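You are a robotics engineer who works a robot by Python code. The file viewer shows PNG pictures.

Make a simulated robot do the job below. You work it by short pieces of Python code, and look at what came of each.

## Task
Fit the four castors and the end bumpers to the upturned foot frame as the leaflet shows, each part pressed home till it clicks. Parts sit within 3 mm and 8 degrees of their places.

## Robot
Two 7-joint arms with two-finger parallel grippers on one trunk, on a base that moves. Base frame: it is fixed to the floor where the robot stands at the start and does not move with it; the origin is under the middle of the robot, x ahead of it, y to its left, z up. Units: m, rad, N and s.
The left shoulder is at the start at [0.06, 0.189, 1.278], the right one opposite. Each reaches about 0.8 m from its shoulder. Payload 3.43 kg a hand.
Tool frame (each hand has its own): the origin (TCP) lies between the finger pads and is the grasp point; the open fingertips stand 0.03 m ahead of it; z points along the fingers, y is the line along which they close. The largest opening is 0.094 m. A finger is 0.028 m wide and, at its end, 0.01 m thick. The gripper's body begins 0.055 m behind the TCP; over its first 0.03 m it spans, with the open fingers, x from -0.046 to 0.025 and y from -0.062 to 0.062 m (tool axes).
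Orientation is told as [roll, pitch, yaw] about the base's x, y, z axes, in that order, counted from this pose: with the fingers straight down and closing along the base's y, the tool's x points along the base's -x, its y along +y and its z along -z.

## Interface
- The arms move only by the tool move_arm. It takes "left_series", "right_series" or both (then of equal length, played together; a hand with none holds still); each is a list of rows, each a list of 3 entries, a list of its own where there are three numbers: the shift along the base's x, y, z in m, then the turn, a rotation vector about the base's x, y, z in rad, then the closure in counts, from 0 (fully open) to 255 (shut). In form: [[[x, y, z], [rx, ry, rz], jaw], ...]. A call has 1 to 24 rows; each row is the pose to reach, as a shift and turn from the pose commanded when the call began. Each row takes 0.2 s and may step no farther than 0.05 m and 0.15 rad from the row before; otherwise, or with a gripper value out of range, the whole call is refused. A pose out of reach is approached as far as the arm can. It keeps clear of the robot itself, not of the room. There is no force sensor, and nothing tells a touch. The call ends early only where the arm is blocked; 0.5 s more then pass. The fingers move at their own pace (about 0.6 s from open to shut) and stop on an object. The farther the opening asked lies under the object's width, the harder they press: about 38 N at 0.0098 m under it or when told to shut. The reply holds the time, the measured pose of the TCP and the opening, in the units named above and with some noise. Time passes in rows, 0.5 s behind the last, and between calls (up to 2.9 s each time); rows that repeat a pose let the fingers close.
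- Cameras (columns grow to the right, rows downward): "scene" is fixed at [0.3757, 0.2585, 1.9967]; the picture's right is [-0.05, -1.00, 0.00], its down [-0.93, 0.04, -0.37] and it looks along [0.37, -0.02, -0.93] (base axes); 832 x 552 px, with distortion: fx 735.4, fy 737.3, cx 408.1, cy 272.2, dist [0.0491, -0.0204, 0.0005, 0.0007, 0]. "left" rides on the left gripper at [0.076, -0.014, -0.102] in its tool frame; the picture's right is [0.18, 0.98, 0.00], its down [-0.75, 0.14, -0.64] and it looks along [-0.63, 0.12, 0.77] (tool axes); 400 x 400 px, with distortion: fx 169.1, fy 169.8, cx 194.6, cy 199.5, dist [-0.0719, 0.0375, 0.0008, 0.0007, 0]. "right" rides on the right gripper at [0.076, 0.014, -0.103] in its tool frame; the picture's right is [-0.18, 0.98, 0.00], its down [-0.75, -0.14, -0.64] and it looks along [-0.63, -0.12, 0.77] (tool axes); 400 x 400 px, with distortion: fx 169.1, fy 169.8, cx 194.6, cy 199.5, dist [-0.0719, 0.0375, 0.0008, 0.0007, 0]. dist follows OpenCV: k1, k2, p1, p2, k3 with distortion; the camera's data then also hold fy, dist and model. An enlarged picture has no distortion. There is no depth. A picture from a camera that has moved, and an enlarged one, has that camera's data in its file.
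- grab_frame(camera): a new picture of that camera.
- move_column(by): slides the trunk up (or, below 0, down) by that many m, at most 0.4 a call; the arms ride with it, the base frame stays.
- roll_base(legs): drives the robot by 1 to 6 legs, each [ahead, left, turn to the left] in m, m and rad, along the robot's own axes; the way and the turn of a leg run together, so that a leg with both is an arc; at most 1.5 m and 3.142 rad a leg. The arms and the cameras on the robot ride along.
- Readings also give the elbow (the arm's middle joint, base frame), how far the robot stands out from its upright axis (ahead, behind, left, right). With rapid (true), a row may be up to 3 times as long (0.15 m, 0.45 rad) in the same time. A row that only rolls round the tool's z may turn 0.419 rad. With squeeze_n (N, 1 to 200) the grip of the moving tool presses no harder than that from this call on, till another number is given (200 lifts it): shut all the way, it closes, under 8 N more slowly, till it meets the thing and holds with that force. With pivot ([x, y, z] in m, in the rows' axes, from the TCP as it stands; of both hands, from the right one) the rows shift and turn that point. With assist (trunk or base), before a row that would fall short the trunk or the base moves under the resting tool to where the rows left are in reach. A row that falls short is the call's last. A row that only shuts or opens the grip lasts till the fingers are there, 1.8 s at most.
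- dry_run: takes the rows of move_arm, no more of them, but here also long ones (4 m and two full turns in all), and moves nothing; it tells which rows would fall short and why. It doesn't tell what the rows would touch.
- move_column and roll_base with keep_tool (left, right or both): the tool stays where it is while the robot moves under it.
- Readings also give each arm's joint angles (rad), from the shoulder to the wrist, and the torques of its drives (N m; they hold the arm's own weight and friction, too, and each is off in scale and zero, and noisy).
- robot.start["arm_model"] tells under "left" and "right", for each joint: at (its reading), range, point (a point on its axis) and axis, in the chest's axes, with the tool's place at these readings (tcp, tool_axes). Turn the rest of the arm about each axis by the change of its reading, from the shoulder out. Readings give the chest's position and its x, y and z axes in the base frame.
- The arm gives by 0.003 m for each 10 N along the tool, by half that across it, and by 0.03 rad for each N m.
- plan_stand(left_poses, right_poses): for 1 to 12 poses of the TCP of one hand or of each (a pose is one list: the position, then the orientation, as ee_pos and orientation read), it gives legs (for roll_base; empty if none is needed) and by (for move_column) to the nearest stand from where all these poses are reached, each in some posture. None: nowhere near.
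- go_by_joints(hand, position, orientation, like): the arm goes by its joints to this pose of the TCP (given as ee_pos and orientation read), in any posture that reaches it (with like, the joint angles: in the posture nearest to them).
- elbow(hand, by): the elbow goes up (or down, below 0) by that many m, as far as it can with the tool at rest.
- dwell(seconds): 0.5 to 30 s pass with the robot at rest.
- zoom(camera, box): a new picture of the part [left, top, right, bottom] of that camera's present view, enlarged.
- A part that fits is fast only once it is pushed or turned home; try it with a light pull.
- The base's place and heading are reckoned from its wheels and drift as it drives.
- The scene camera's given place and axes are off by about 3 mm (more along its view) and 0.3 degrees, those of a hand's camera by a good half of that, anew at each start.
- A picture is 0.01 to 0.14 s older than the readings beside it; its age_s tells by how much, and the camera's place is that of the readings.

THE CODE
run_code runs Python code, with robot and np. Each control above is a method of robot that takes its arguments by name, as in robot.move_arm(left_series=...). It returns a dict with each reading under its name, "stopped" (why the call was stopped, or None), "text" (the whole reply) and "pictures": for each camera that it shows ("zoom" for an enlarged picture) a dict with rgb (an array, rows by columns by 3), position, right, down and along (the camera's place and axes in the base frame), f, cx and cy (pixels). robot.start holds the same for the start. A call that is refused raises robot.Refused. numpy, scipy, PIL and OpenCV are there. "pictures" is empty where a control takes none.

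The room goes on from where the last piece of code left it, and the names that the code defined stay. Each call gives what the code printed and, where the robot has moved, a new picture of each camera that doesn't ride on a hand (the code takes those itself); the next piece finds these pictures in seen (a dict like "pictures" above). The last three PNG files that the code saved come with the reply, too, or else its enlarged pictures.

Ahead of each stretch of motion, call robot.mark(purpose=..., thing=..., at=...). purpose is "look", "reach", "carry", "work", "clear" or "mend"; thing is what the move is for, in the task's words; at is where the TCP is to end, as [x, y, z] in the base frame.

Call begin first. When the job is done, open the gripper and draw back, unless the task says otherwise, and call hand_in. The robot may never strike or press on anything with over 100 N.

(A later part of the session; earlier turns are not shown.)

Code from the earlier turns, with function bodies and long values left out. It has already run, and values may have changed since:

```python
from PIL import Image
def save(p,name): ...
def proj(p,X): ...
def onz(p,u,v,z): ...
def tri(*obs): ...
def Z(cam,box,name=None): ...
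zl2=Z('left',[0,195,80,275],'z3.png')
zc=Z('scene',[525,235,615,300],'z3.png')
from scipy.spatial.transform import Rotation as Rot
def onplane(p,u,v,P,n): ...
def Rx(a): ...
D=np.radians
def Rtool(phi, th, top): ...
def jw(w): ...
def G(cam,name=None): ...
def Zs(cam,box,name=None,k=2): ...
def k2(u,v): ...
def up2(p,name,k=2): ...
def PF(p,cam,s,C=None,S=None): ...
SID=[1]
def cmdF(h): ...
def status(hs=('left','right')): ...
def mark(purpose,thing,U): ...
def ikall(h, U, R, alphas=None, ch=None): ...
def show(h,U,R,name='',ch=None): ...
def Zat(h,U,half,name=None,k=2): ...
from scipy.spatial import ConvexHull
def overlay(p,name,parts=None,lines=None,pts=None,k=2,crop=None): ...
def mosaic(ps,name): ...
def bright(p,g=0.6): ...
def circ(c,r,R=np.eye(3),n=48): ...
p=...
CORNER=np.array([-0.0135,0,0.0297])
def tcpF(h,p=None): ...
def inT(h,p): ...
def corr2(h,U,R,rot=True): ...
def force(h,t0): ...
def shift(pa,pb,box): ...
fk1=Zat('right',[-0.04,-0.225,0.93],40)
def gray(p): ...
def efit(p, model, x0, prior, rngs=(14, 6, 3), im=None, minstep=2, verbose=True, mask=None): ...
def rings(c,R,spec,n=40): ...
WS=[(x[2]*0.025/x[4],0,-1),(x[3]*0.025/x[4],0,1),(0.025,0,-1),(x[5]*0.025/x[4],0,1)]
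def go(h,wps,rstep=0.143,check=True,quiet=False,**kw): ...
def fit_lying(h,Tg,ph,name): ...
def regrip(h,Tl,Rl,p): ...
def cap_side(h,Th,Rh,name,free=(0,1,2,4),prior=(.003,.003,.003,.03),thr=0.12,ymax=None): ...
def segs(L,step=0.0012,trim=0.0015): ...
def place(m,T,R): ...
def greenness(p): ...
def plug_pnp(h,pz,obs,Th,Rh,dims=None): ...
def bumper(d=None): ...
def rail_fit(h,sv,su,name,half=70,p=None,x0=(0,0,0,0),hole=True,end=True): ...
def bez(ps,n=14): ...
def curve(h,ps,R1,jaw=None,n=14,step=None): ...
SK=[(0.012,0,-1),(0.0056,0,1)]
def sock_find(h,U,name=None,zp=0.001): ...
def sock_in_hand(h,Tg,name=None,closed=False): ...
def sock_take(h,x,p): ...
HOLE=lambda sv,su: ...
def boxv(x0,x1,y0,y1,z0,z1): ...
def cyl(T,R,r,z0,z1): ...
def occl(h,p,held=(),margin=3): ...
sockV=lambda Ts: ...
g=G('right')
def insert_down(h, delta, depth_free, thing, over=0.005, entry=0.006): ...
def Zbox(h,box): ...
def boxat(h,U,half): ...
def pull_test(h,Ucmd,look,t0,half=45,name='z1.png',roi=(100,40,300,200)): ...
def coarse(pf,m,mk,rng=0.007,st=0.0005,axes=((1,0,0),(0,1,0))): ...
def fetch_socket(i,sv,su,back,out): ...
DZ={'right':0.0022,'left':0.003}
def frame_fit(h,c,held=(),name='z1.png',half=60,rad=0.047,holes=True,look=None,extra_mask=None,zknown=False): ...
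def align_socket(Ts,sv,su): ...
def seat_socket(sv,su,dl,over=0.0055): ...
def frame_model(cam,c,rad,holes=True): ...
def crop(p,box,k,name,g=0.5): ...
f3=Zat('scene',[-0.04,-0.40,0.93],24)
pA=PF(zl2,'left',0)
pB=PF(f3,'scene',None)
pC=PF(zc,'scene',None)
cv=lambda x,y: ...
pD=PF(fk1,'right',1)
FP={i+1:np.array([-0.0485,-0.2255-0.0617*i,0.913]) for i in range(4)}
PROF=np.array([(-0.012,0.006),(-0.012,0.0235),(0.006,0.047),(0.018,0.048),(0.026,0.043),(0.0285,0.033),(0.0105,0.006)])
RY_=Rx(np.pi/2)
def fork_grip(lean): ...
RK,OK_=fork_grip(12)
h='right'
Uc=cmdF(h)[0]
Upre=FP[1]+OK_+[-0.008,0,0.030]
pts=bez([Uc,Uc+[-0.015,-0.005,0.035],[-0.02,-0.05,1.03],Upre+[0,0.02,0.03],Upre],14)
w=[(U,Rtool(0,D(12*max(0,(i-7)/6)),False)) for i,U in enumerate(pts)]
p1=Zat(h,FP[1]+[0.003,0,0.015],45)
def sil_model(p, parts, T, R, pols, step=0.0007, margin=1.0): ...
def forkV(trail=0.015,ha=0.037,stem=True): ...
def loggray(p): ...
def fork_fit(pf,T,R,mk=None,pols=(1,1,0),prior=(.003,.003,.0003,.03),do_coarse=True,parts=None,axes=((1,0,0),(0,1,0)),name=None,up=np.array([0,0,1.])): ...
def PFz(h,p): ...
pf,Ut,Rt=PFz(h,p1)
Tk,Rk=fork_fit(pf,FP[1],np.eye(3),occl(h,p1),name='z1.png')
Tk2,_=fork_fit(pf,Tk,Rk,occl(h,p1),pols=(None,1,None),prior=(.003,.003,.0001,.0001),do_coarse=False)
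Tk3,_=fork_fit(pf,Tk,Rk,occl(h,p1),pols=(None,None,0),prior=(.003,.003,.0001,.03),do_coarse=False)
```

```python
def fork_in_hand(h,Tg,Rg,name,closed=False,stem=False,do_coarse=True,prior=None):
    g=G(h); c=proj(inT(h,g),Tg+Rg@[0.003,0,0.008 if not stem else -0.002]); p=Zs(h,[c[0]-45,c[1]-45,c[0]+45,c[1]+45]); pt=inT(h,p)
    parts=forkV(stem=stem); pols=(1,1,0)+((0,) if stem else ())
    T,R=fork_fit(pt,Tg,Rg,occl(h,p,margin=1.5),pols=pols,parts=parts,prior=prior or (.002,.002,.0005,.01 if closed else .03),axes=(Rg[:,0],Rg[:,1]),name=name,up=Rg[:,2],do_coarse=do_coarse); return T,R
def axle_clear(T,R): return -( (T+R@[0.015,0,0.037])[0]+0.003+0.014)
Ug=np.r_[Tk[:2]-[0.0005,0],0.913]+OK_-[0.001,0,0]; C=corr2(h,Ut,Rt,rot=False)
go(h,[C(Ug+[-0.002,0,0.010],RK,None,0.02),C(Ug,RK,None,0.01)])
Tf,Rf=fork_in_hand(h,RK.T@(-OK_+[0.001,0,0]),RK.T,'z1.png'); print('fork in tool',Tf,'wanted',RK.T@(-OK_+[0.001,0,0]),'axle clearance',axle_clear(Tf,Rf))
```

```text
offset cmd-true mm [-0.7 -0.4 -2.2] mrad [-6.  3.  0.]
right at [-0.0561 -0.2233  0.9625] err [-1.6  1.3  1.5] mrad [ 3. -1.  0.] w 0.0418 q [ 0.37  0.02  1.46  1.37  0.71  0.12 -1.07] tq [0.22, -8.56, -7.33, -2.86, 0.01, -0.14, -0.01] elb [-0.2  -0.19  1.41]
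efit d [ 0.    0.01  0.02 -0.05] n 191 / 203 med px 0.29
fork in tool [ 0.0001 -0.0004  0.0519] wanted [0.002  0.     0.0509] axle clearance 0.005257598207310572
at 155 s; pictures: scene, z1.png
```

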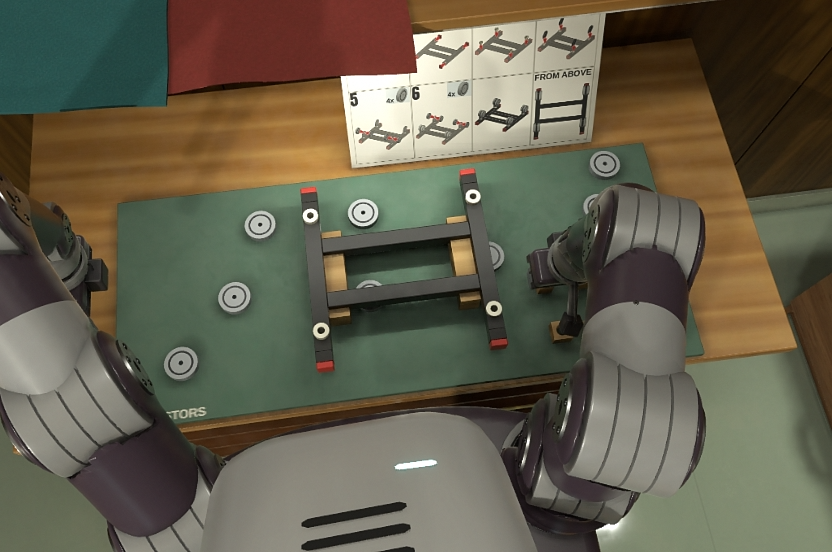

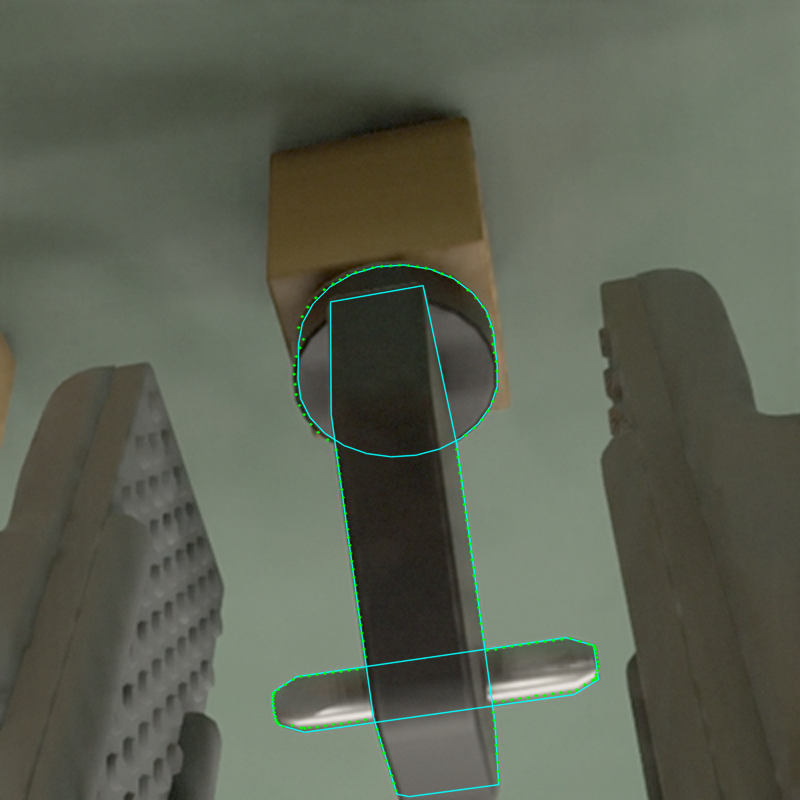

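```python
s=G('scene'); save(s['rgb'],'z1.png') if True else None
g=G('right'); 
from PIL import Image
Image.fromarray(g['rgb']).resize((800,800),Image.LANCZOS).save('z2.png')
p=Zat('scene',np.array([0,-0.05,0.92]),190); Image.fromarray(p['rgb']).save('z3.png')
status()
print(PROF, DZ, WS, SK)
```

```text
Traceback (most recent call last):
  File "code107", line 2, in <module>
    s=G('scene'); save(s['rgb'],'z1.png') if True else None
                  ~~~~^^^^^^^^^^^^^^^^^^^
  File "code1", line 6, in save
    Image.fromarray(np.asarray(p['rgb']).astype(np.uint8)).save(name)
                               ~^^^^^^^
IndexError: only integers, slices (`:`), ellipsis (`...`), numpy.newaxis (`None`) and integer or boolean arrays are valid indices
at 155 s; pictures: none, as the robot has not moved
```

```python
s=G('scene'); save(s,'z1.png')
g=G('right'); 
Image.fromarray(np.asarray(g['rgb']).astype(np.uint8)).resize((800,800),Image.LANCZOS).save('z2.png')
p=Zat('scene',np.array([0,-0.05,0.92]),190); save(p,'z3.png')
status()
print(PROF, DZ, WS, SK)
```

```text
left at [-0.0309  0.4401  1.0415] err [-0.9  0.1  1.5] mrad [-2.  0. -5.] w 0.0679 q [ 0.46  0.66  0.13  1.99 -0.4   0.32 -1.66] tq [0.14, -11.32, -7.49, -3.17, -0.04, 0.02, -0.05] elb [-0.15  0.36  1.49]
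right at [-0.0561 -0.2233  0.9625] err [-1.6  1.3  1.5] mrad [ 3. -1.  0.] w 0.0418 q [ 0.37  0.02  1.46  1.37  0.71  0.12 -1.07] tq [0.22, -8.56, -7.33, -2.86, 0.01, -0.14, -0.01] elb [-0.2  -0.19  1.41]
[[-0.012   0.006 ]
 [-0.012   0.0235]
 [ 0.006   0.047 ]
 [ 0.018   0.048 ]
 [ 0.026   0.043 ]
 [ 0.0285  0.033 ]
 [ 0.0105  0.006 ]] {'right': 0.0022, 'left': 0.003} [(np.float64(0.015905242490635674), 0, -1), (np.float64(0.018988403156776697), 0, 1), (0.025, 0, -1), (np.float64(0.003555757943710671), 0, 1)] [(0.012, 0, -1), (0.0056, 0, 1)]
at 155 s; pictures: z1.png, z2.png, z3.png
```

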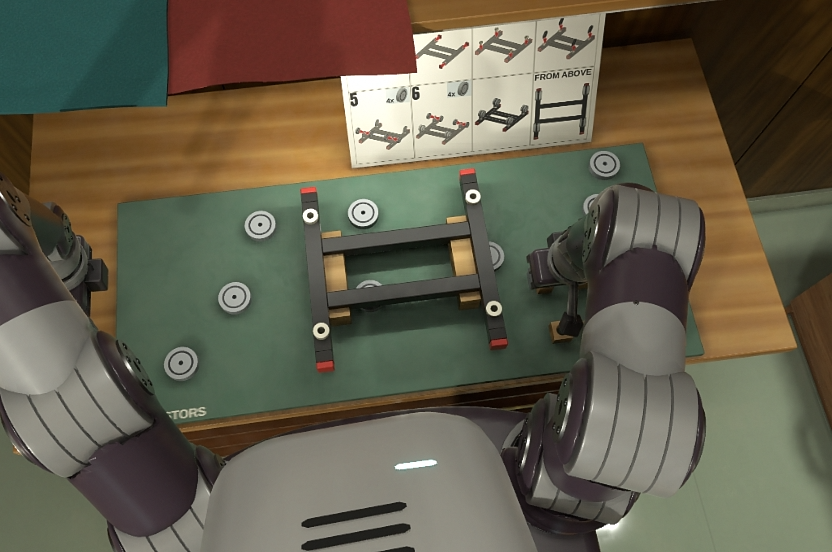

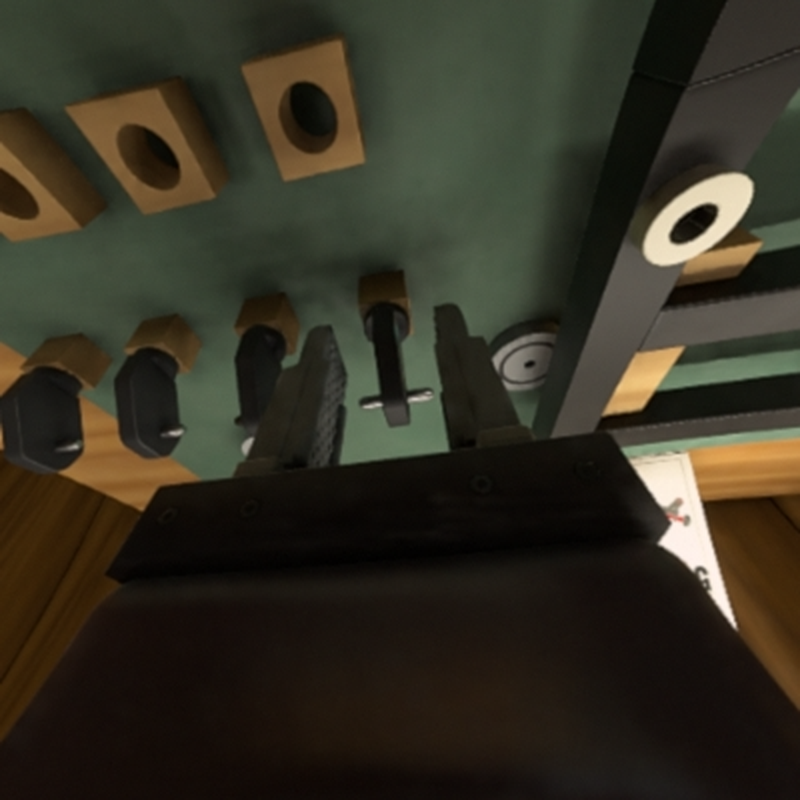

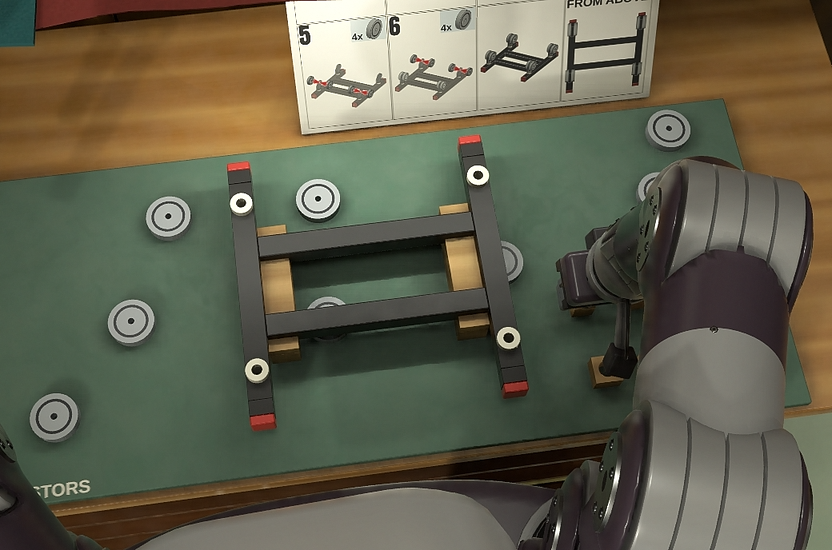

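```python
a=Z('scene',[470,5,610,98]); save(a,'z1.png')
b=Z('scene',[470,62,610,155]); save(b,'z2.png')
c=Z('scene',[345,75,485,168]); save(c,'z3.png')
```

```text
at 155 s; pictures: z1.png, z2.png, z3.png
```

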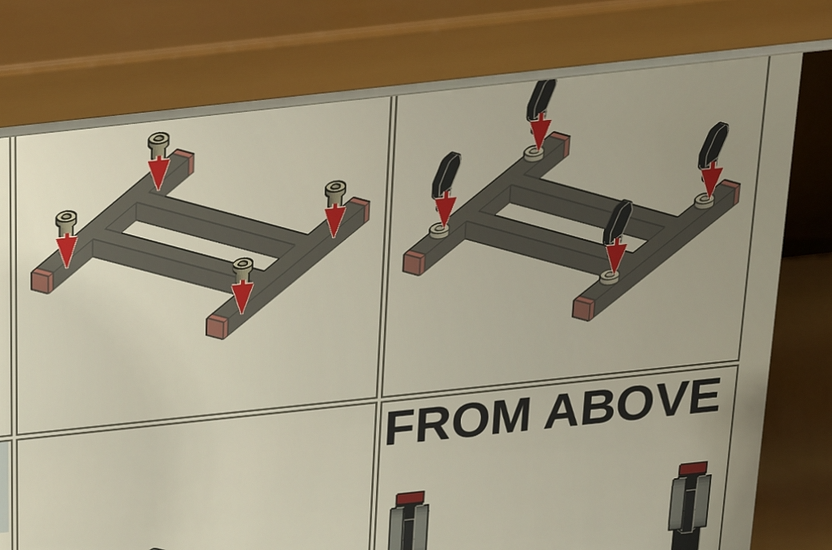

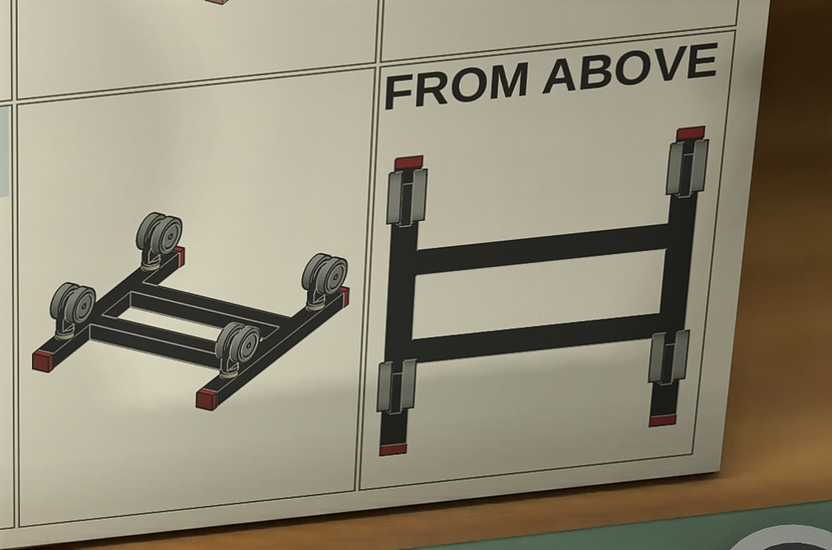

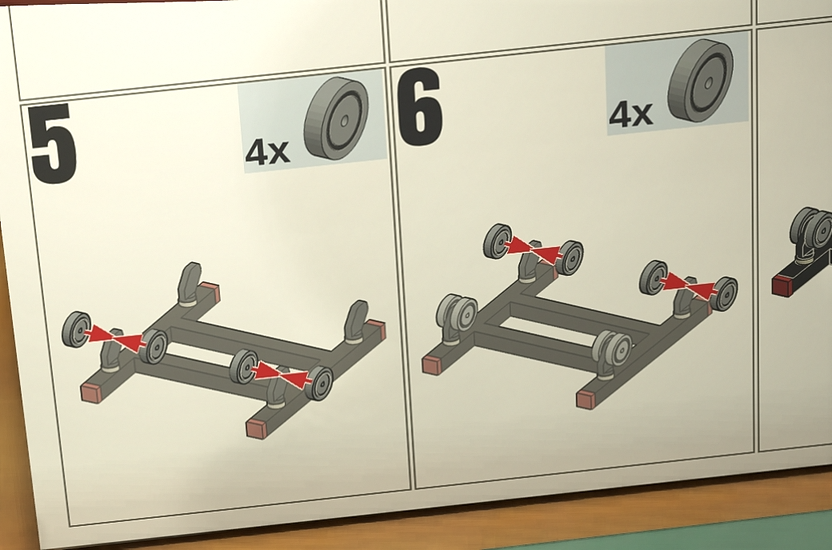

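```python
h='right'
U0,Ra=cmdF(h); print(U0, OK_, HOLE(1,1))
tgt=HOLE(1,1)+[0.002,0.001,0.008]+OK_
show(h,tgt+[0,0,0.028],RK,'LF hover'); show(h,tgt,RK,'LF seat')
for t in np.linspace(0,1,7):
    U=U0+(tgt-U0)*t; U[2]=1.035
    print(np.round(U,3)); 
    for lean in (0,12):
        R=Rtool(0,D(lean),False); o=ikall(h,U,R); oo=[x for x in o if x[0][5]>0]
        print('  ',lean,[ (np.round(q[[0,2,4,5,6]],2).tolist(),round(q[1:4].sum(),2)) for q,m in oo[::max(1,len(oo)//2)]])
```

```text
[-0.0546 -0.2245  0.961 ] [-0.0076  0.      0.0502] [0.095 0.13  0.945]
LF hover right 9
    [-0.56  0.55  1.34  0.16 -0.14  0.92  0.64] al 2.05 m 0.04 e 0.0001 0.000
    [-0.56  0.56  1.08  0.56 -0.16  0.77  0.67] al 2.20 m 0.19 e 0.0001 0.000
    [-0.56  0.68  0.67  1.   -0.19  0.62  0.72] al 2.35 m 0.34 e 0.0001 0.000
LF seat right 9
    [-0.56  0.63  1.32  0.15 -0.15  0.87  0.65] al 2.10 m 0.09 e 0.0001 0.000
    [-0.56  0.63  1.07  0.55 -0.17  0.72  0.69] al 2.25 m 0.24 e 0.0001 0.000
    [-0.56  0.75  0.66  0.99 -0.21  0.57  0.73] al 2.40 m 0.39 e 0.0001 0.000
[-0.055 -0.225  1.035]
   0 [([0.32, 1.63, -0.0, 0.69, -0.31], np.float64(2.45)), ([0.32, 1.04, -0.0, 0.44, -0.31], np.float64(2.7))]
   12 [([0.36, 1.42, 0.25, 0.3, -0.59], np.float64(2.65)), ([0.36, 0.94, 0.66, 0.12, -1.01], np.float64(2.85)), ([0.36, 0.14, 2.53, 0.13, -2.89], np.float64(3.05))]
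[-0.031 -0.165  1.035]
   0 [([0.12, 1.58, -0.0, 0.69, -0.12], np.float64(2.45)), ([0.12, 0.96, -0.0, 0.44, -0.12], np.float64(2.7))]
   12 [([0.14, 1.49, 0.08, 0.33, -0.21], np.float64(2.6)), ([0.14, 1.01, 0.2, 0.14, -0.34], np.float64(2.8)), ([0.14, 0.3, 2.75, 0.07, -2.88], np.float64(3.0))]
[-0.007 -0.106  1.035]
   0 [([-0.06, 1.57, -0.0, 0.74, 0.06], np.float64(2.4)), ([-0.06, 1.08, -0.0, 0.54, 0.06], np.float64(2.6)), ([-0.06, 0.32, -0.0, 0.34, 0.06], np.float64(2.8))]
   12 [([-0.06, 1.6, -0.03, 0.43, 0.1], np.float64(2.5)), ([-0.06, 1.0, -0.08, 0.18, 0.14], np.float64(2.75))]
[ 0.017 -0.047  1.035]
   0 [([-0.21, 1.59, -0.0, 0.84, 0.21], np.float64(2.3)), ([-0.21, 0.97, -0.0, 0.59, 0.21], np.float64(2.55))]
   12 [([-0.23, 1.65, -0.1, 0.54, 0.31], np.float64(2.4)), ([-0.23, 1.04, -0.17, 0.29, 0.4], np.float64(2.65))]
[0.041 0.012 1.035]
   0 [([-0.33, 1.52, -0.0, 0.94, 0.34], np.float64(2.2)), ([-0.33, 1.07, -0.0, 0.74, 0.34], np.float64(2.4)), ([-0.33, 0.29, -0.0, 0.54, 0.34], np.float64(2.6))]
   12 [([-0.37, 1.62, -0.13, 0.65, 0.47], np.float64(2.3)), ([-0.37, 1.01, -0.2, 0.4, 0.54], np.float64(2.55))]
[0.065 0.072 1.035]
   0 [([-0.44, 1.16, -0.0, 0.94, 0.44], np.float64(2.2)), ([-0.44, 0.77, -0.0, 0.79, 0.44], np.float64(2.35))]
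   12 [([-0.48, 1.66, -0.13, 0.86, 0.56], np.float64(2.1)), ([-0.48, 1.17, -0.17, 0.61, 0.61], np.float64(2.35)), ([-0.48, 0.22, -0.27, 0.37, 0.73], np.float64(2.6))]
[0.089 0.131 1.035]
   0 [([-0.52, 0.62, -0.0, 0.94, 0.52], np.float64(2.2)), ([-0.52, 0.45, -0.0, 0.89, 0.52], np.float64(2.25)), ([-0.52, 0.18, -0.0, 0.84, 0.52], np.float64(2.3))]
   12 [([-0.56, 1.33, -0.14, 0.92, 0.64], np.float64(2.05)), ([-0.56, 0.95, -0.17, 0.72, 0.69], np.float64(2.25)), ([-0.56, 0.11, -0.23, 0.53, 0.75], np.float64(2.45))]
at 155 s; pictures: none, as the robot has not moved
```

```python
h='right'
U0,Ra=cmdF(h)
mark('reach','castor fork',U0)
go(h,[(None,None,255)])
Tf,Rf=fork_in_hand(h,Tf,Rf,'z1.png',closed=True,do_coarse=False); print(Tf,np.round(Rot.from_matrix(RK@Rf).as_rotvec()*1000))
```

```text
right at [-0.0559 -0.2227  0.9627] err [-1.3  1.8  1.7] mrad [ 0.  1. -0.] w 0.0085 q [ 0.37  0.03  1.45  1.38  0.71  0.12 -1.06] tq [0.34, -8.53, -7.52, -2.49, -0.04, -0.08, -0.01] elb [-0.2  -0.19  1.42]
efit d [ 0.1   0.03 -0.24 -0.08] n 24 / 205 med px 0.21
[ 0.0008 -0.0005  0.0515] [0. 0. 3.]
at 155 s; pictures: scene, z1.png
```

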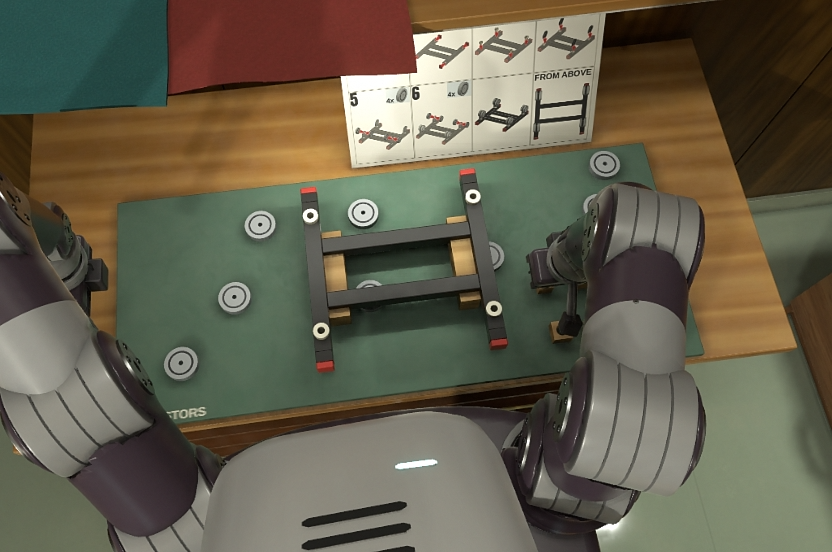

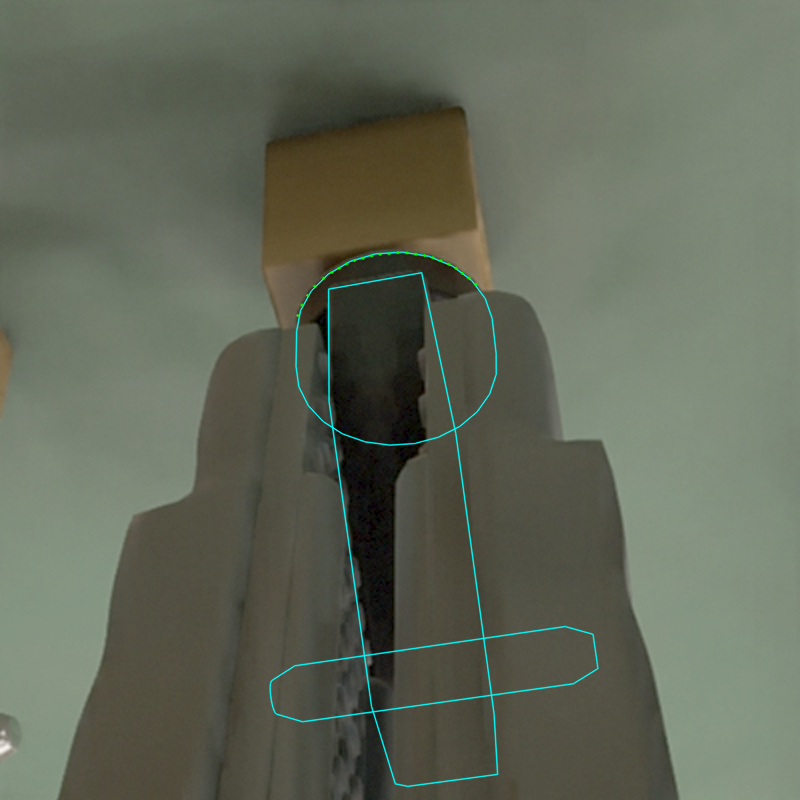

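```python
h='right'
U0,Ra=cmdF(h)
tgt=HOLE(1,1)+[0.002,0.001,0.008]+OK_-[0,0,DZ[h]]
hov=tgt+[0,0,0.030]
mark('carry','castor fork',hov)
P=bez([U0+[0,0,0.028],U0+[0,0,0.09],U0+[0.0,0.02,0.085],(U0+hov)/2+[-0.02,0,0.045],hov+[-0.03,-0.05,0.008],hov],16)
for p_ in P: print(np.round(p_,3),'stem tip z %.3f'%(p_[2]-0.0502-0.021))
wps=[(U0+[0,0,0.028],Ra,255,0.016)]+[(p_,Rtool(0,D(12-5*np.sin(np.pi*(i+1)/16)),False),255,0.042) for i,p_ in enumerate(P)]
go(h,wps)
g=G(h,'z1.png')
p=Zat(h,HOLE(1,1)+[0,0,0.02],45,'z2.png')
```

```text
[-0.054 -0.223  1.006] stem tip z 0.935
[-0.054 -0.219  1.019] stem tip z 0.947
[-0.052 -0.211  1.028] stem tip z 0.956
[-0.048 -0.199  1.034] stem tip z 0.963
[-0.043 -0.181  1.038] stem tip z 0.967
[-0.036 -0.16   1.04 ] stem tip z 0.969
[-0.027 -0.133  1.042] stem tip z 0.970
[-0.016 -0.104  1.042] stem tip z 0.971
[-0.004 -0.072  1.042] stem tip z 0.970
[ 0.01  -0.038  1.041] stem tip z 0.970
[ 0.024 -0.004  1.04 ] stem tip z 0.969
[0.038 0.029 1.038] stem tip z 0.967
[0.053 0.061 1.037] stem tip z 0.966
[0.066 0.089 1.035] stem tip z 0.964
[0.079 0.112 1.033] stem tip z 0.962
[0.089 0.131 1.031] stem tip z 0.960
right at [0.0887 0.1323 1.0322] err [-0.7  1.3  1.2] mrad [ 2. -1. -2.] w 0.0085 q [-0.57  0.87  0.2   1.38 -0.23  0.52  0.76] tq [0.34, -15.68, -9.19, -4.74, -0.06, -0.11, -0.06] elb [-0.12  0.02  1.42]
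at 158 s; pictures: scene, z1.png, z2.png
```

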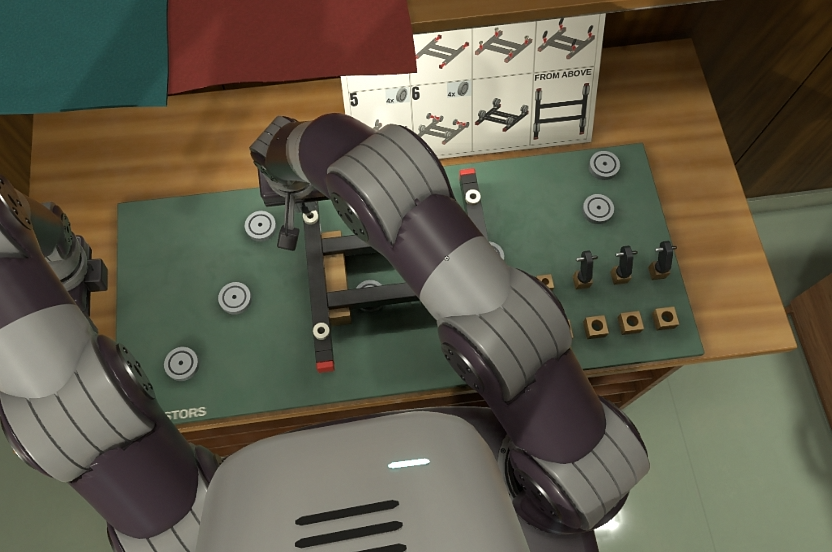

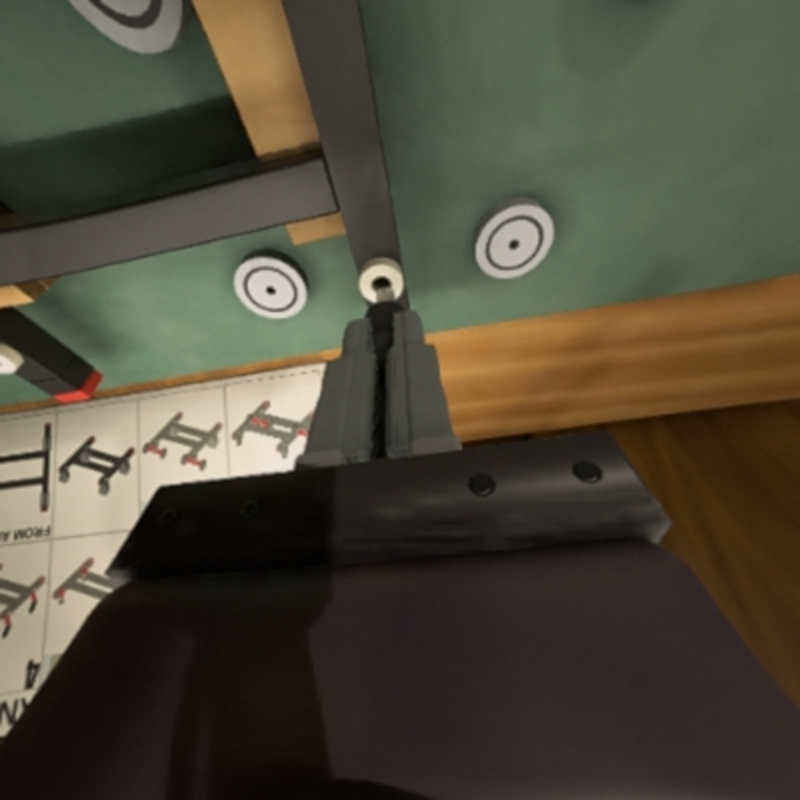

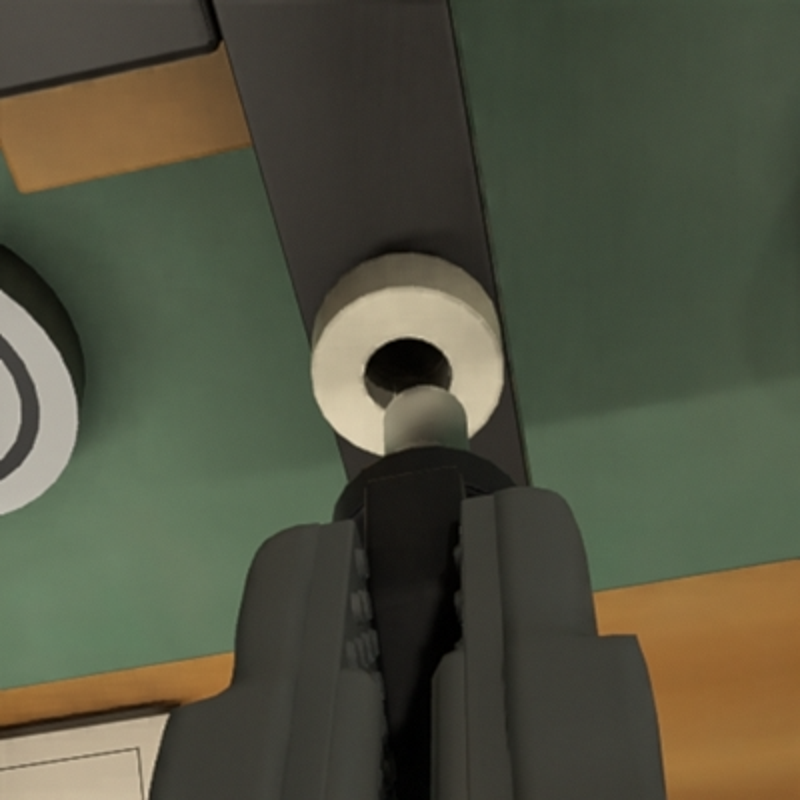

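```python
h='right'
p=Zat(h,HOLE(1,1)+[0,0,0.018],33); pf,U,R=PFz(h,p); pt=inT(h,p)
parts=forkV(stem=True)
held=[V@Rf.T+Tf for V in parts]
mk=occl(h,p,held)
x=efit(pf,lambda x:rings(x,np.eye(3),[(0.012,0,-1),(0.0056,0,1)]),HOLE(1,1)+[0.002,0.001,0.008],[.003,.003,.0002],rngs=(16,8,4,2),mask=mk)
print('socket',x,'fork origin',U+R@Tf,'delta',x-(U+R@Tf), 'fork tilt',np.round(Rot.from_matrix(R@Rf).as_rotvec()*1000))
overlay(bright(pf,0.8),'z1.png',[V@R.T+U for V in held],lines=[circ(x,0.012),circ(x,0.0056)],pts=efit.pts)
ps=Zat('scene',HOLE(1,1)+[0,0,0.025],22); psf=PF(ps,'scene',None)
overlay(bright(psf,0.7),'z2.png',[V@R.T+U-[0.002,0.001,0] for V in held],lines=[circ(HOLE(1,1)+[0,0,0.008],0.012)],k=1)
save(bright(psf,0.7),'z3.png')
```

```text
efit d [ 1.26 -0.42  0.08] n 63 / 80 med px 0.42
socket [0.0983 0.1306 0.9531] fork origin [0.099  0.1323 0.9828] delta [-0.0007 -0.0018 -0.0297] fork tilt [ 3. -3. -1.]
at 158 s; pictures: z1.png, z2.png, z3.png
```

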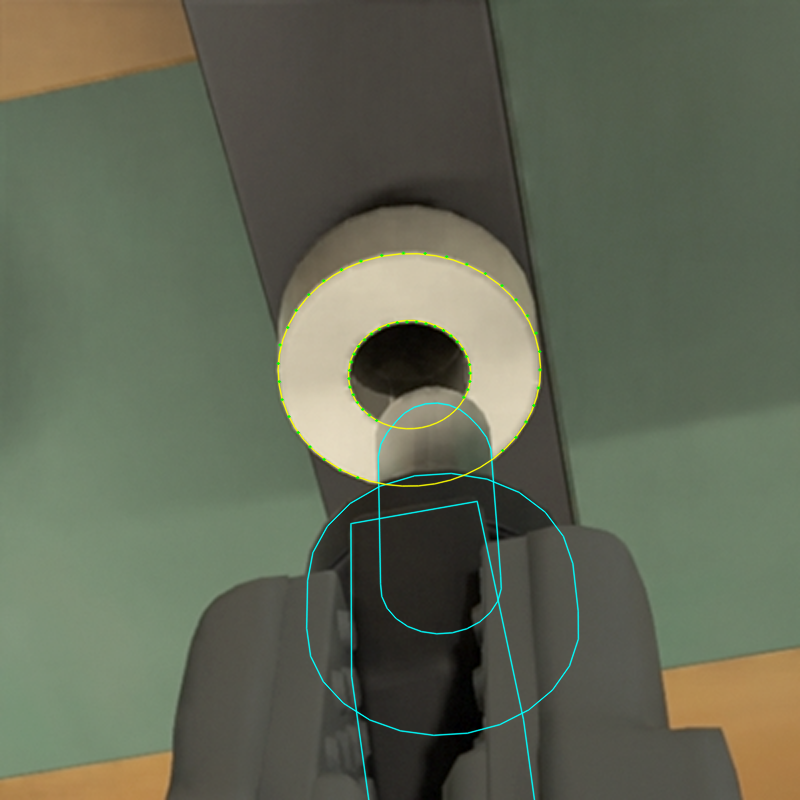

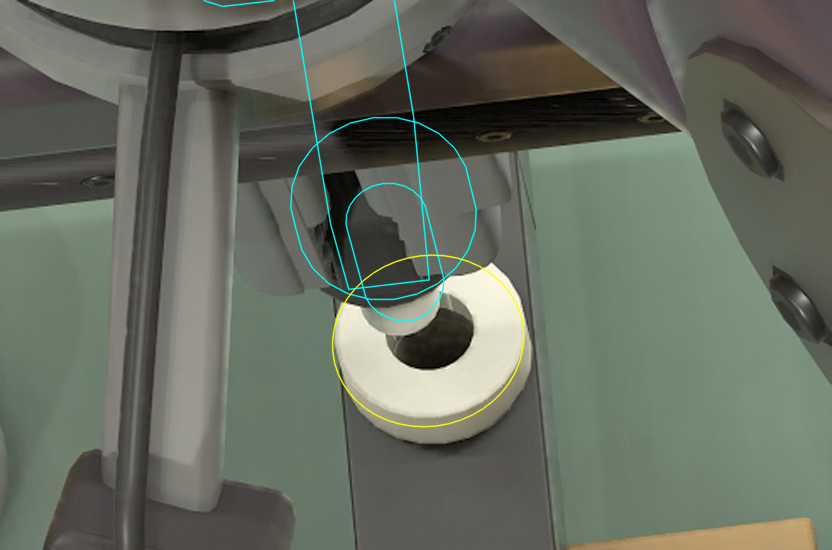

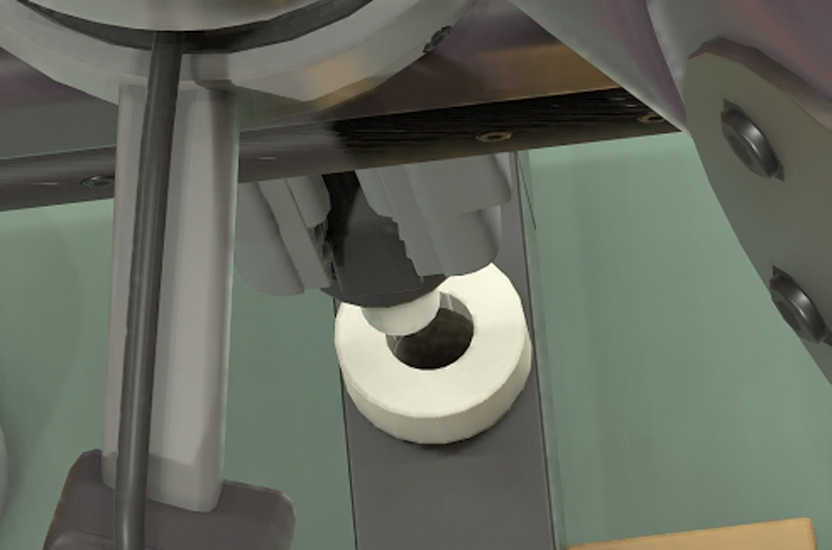

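```python
def forkV(trail=0.015,ha=0.037,stem=True):
    ax=np.vstack([cyl(np.array([trail,0,ha]),RY_,0.003,-0.0143,0.0143),cyl(np.array([trail,0,ha]),RY_,0.0018,-0.017,0.017)])
    st=np.vstack([cyl(np.zeros(3),np.eye(3),0.005,-0.0195,0),cyl(np.zeros(3),np.eye(3),0.004,-0.022,0)])
    return [np.array([[u,s*0.0049,z] for u,z in PROF for s in(-1,1)]),cyl(np.zeros(3),np.eye(3),0.011,0,0.006),ax]+([st] if stem else [])
def fork_over(h,sv,su,Tf,Rf,name='z1.png'):
    p=Zat(h,HOLE(sv,su)+[0,0,0.018],33); pf,U,R=PFz(h,p); pt=inT(h,p); parts=forkV(stem=True)
    T2,R2=fork_fit(pt,Tf,Rf,occl(h,p,margin=1.5),pols=(None,1,None,0),parts=parts,prior=(.001,.001,.0002,.001),up=Rf[:,2],do_coarse=False)
    pts=efit.pts; held=[V@R2.T+T2 for V in parts]; mk=occl(h,p,held)
    x=efit(pf,lambda x:rings(x,np.eye(3),[(0.012,0,-1),(0.0056,0,1)]),HOLE(sv,su)+[0.002,0.001,0.008],[.003,.003,.0002],rngs=(16,8,4,2),mask=mk)
    d=x-(U+R@T2); print('in hand',T2,'socket',x,'delta',d,'tilt',np.round(Rot.from_matrix(R@R2).as_rotvec()*1000))
    overlay(bright(pf,0.8),name,[V@R.T+U for V in held],lines=[circ(x,0.012),circ(x,0.0056)],pts=np.vstack([pts,efit.pts]))
    return d,T2
d,Tf=fork_over('right',1,1,Tf,Rf)
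home,t0,ok=insert_down('right',d,0.022,'castor fork',over=0.005,entry=0.007)
print(ok,home)
p=Zat('right',HOLE(1,1)+[0,0,0.012],33); save(bright(p,0.7),'z2.png')
ps=Zat('scene',HOLE(1,1)+[0,0,0.015],22); save(bright(ps,0.7),'z3.png')
```

```text
efit d [ 0.05  0.   -0.1   0.  ] n 44 / 84 med px 0.42
efit d [ 1.27 -0.41  0.08] n 62 / 80 med px 0.43
in hand [ 0.0011 -0.0005  0.0513] socket [0.0983 0.1306 0.9531] delta [-0.0003 -0.0018 -0.0298] tilt [ 3. -3. -1.]
right at [0.0897 0.1299 1.0175] err [0.6 0.6 1.3] mrad [-1. -5. -4.] w 0.0085 q [-0.56  0.9   0.21  1.37 -0.25  0.49  0.78] tq [-0.69, -16.21, -8.25, -3.47, 0.05, -0.04, 0.0] elb [-0.12  0.03  1.41]
force by hand ~ [-2.7  0.7  0. ]
right at [0.0908 0.1302 1.    ] err [1.7 0.9 3.8] mrad [ 1. -5. -5.] w 0.0085 q [-0.56  0.93  0.22  1.35 -0.26  0.47  0.79] tq [-2.23, -12.84, -5.99, -2.35, 0.6, -0.09, -0.06] elb [-0.12  0.03  1.4 ]
force by hand ~ [-4.   3.9 -6.4]
True [0.0891 0.1292 1.0012]
at 161 s; pictures: scene, z1.png, z2.png, z3.png
```

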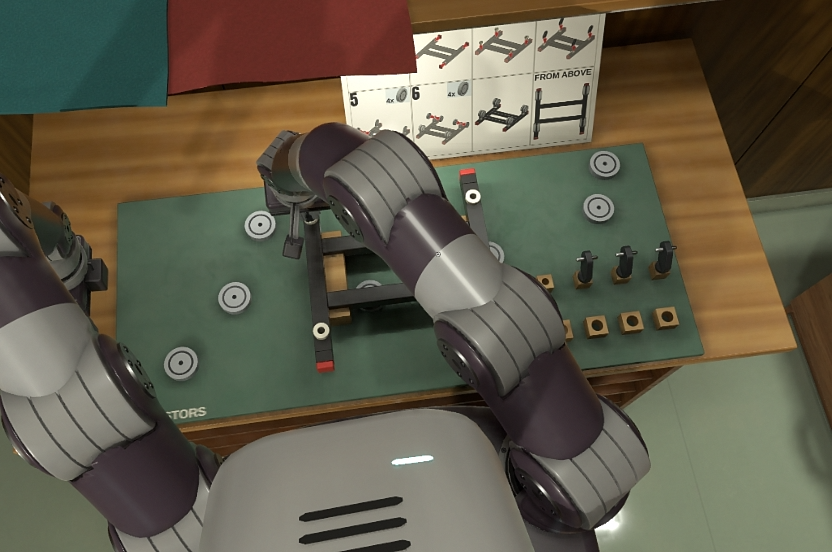

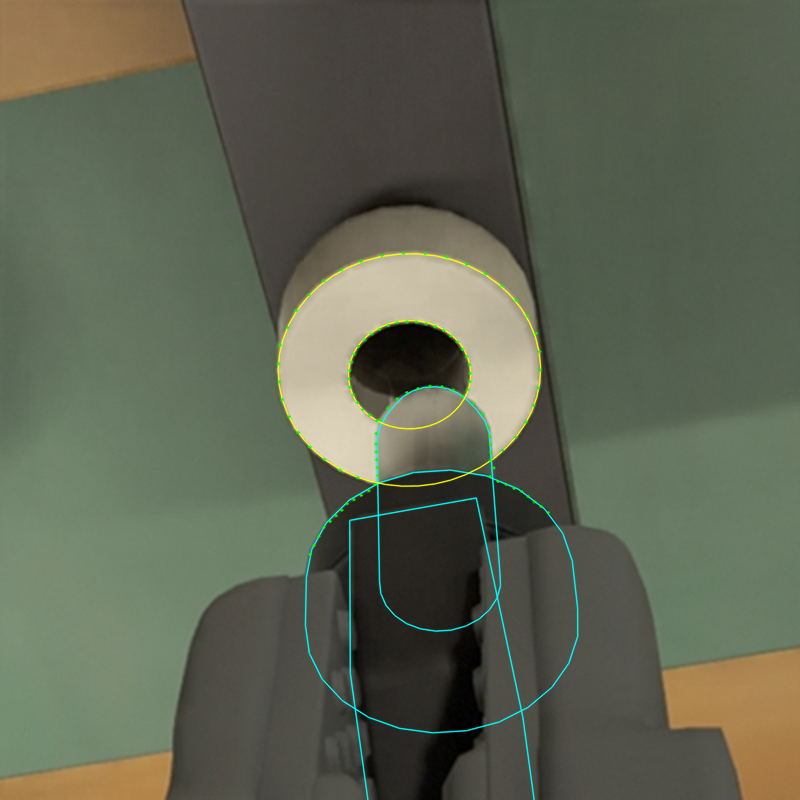

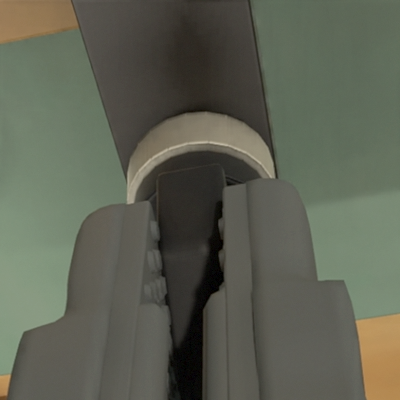

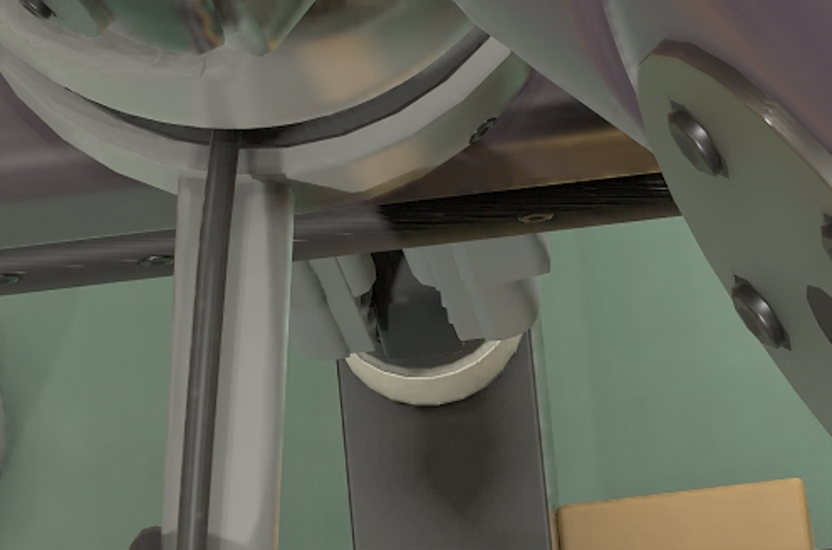

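```python
h='right'
def fork_seat(h,sv,su,Tf,Rf,name='z1.png'):
    p=Zat(h,HOLE(sv,su)+[0,0,0.012],30); pf=PF(p,h,SID[0]); U,R=tcpF(h,p); pt=inT(h,p); parts=forkV(stem=False)
    T2,R2=fork_fit(pt,Tf,Rf,occl(h,p,margin=1.5),pols=(None,1,None),parts=parts,prior=(.001,.001,.001,.001),up=Rf[:,2],do_coarse=False)
    print('in hand moved',np.round((T2-Tf)*1000,2))
    o=U+R@T2; held=[V@R2.T+T2 for V in parts]
    overlay(bright(pf,0.8),name,[V@R.T+U for V in held[:2]],lines=[circ(o,0.012),circ(o-[0,0,0.008],0.012)],pts=efit.pts,k=3)
    return p
p=fork_seat(h,1,1,Tf,Rf)
save(bright(p,0.8),'z2.png'); Image.open('z2.png').resize((1200,1200),Image.BICUBIC).crop((200,200,1000,800)).save('z2.png')
```

```text
efit d [ 0.06  0.02 -0.15  0.01] n 37 / 88 med px 0.04
in hand moved [ 1.35  0.42 -3.49]
at 161 s; pictures: z1.png, z2.png
```

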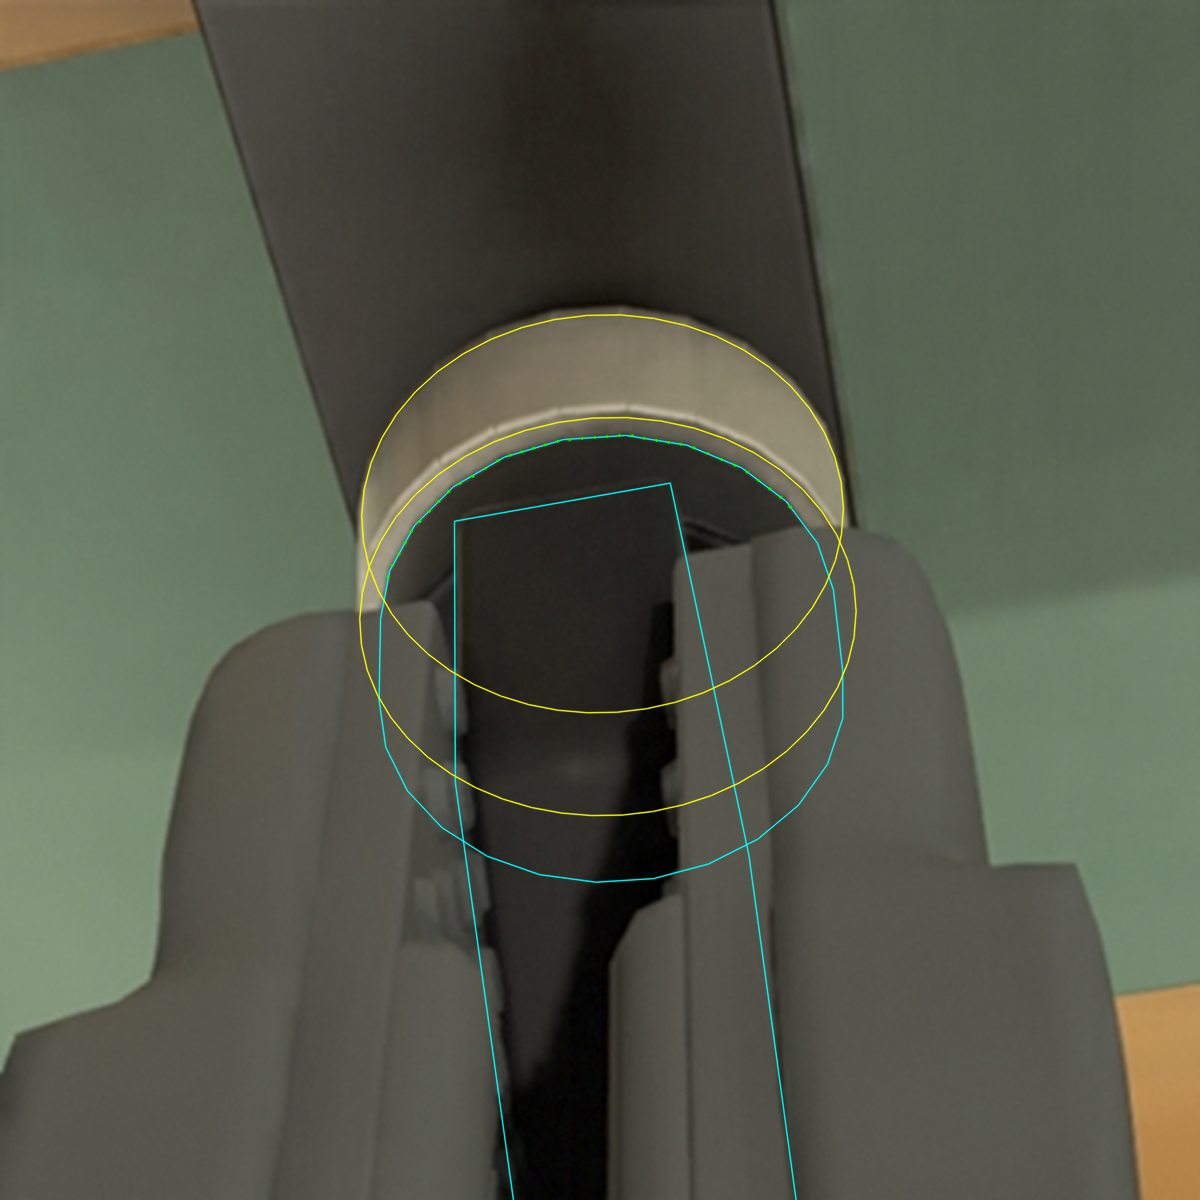

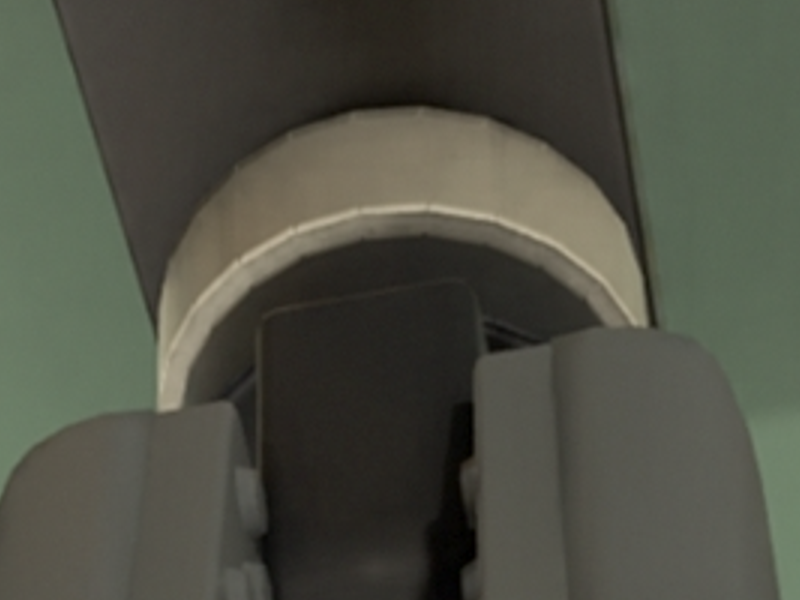

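```python
h='right'
bx=boxat(h,HOLE(1,1)+[0,0,0.012],25); a=Z(h,bx)
go(h,[(home-[0,0,0.008],None,255,0.003)]); force(h,t0)
b=Z(h,bx); mosaic([bright(a,0.7),bright(b,0.7)],'z1.png'); Image.open('z1.png').resize((1600,800),Image.BICUBIC).save('z1.png')
print(shift(a,b,(100,20,300,120)))
```

```text
right at [0.0908 0.1302 1.    ] err [1.7 0.9 6.8] mrad [-1. -6. -7.] w 0.0085 q [-0.56  0.94  0.22  1.34 -0.26  0.47  0.79] tq [-2.45, -9.86, -3.97, -1.02, 0.48, 0.09, 0.08] elb [-0.11  0.03  1.4 ]
force by hand ~ [ -4.    3.8 -12. ]
[-0.1 -0. ]
at 161 s; pictures: scene, z1.png
```

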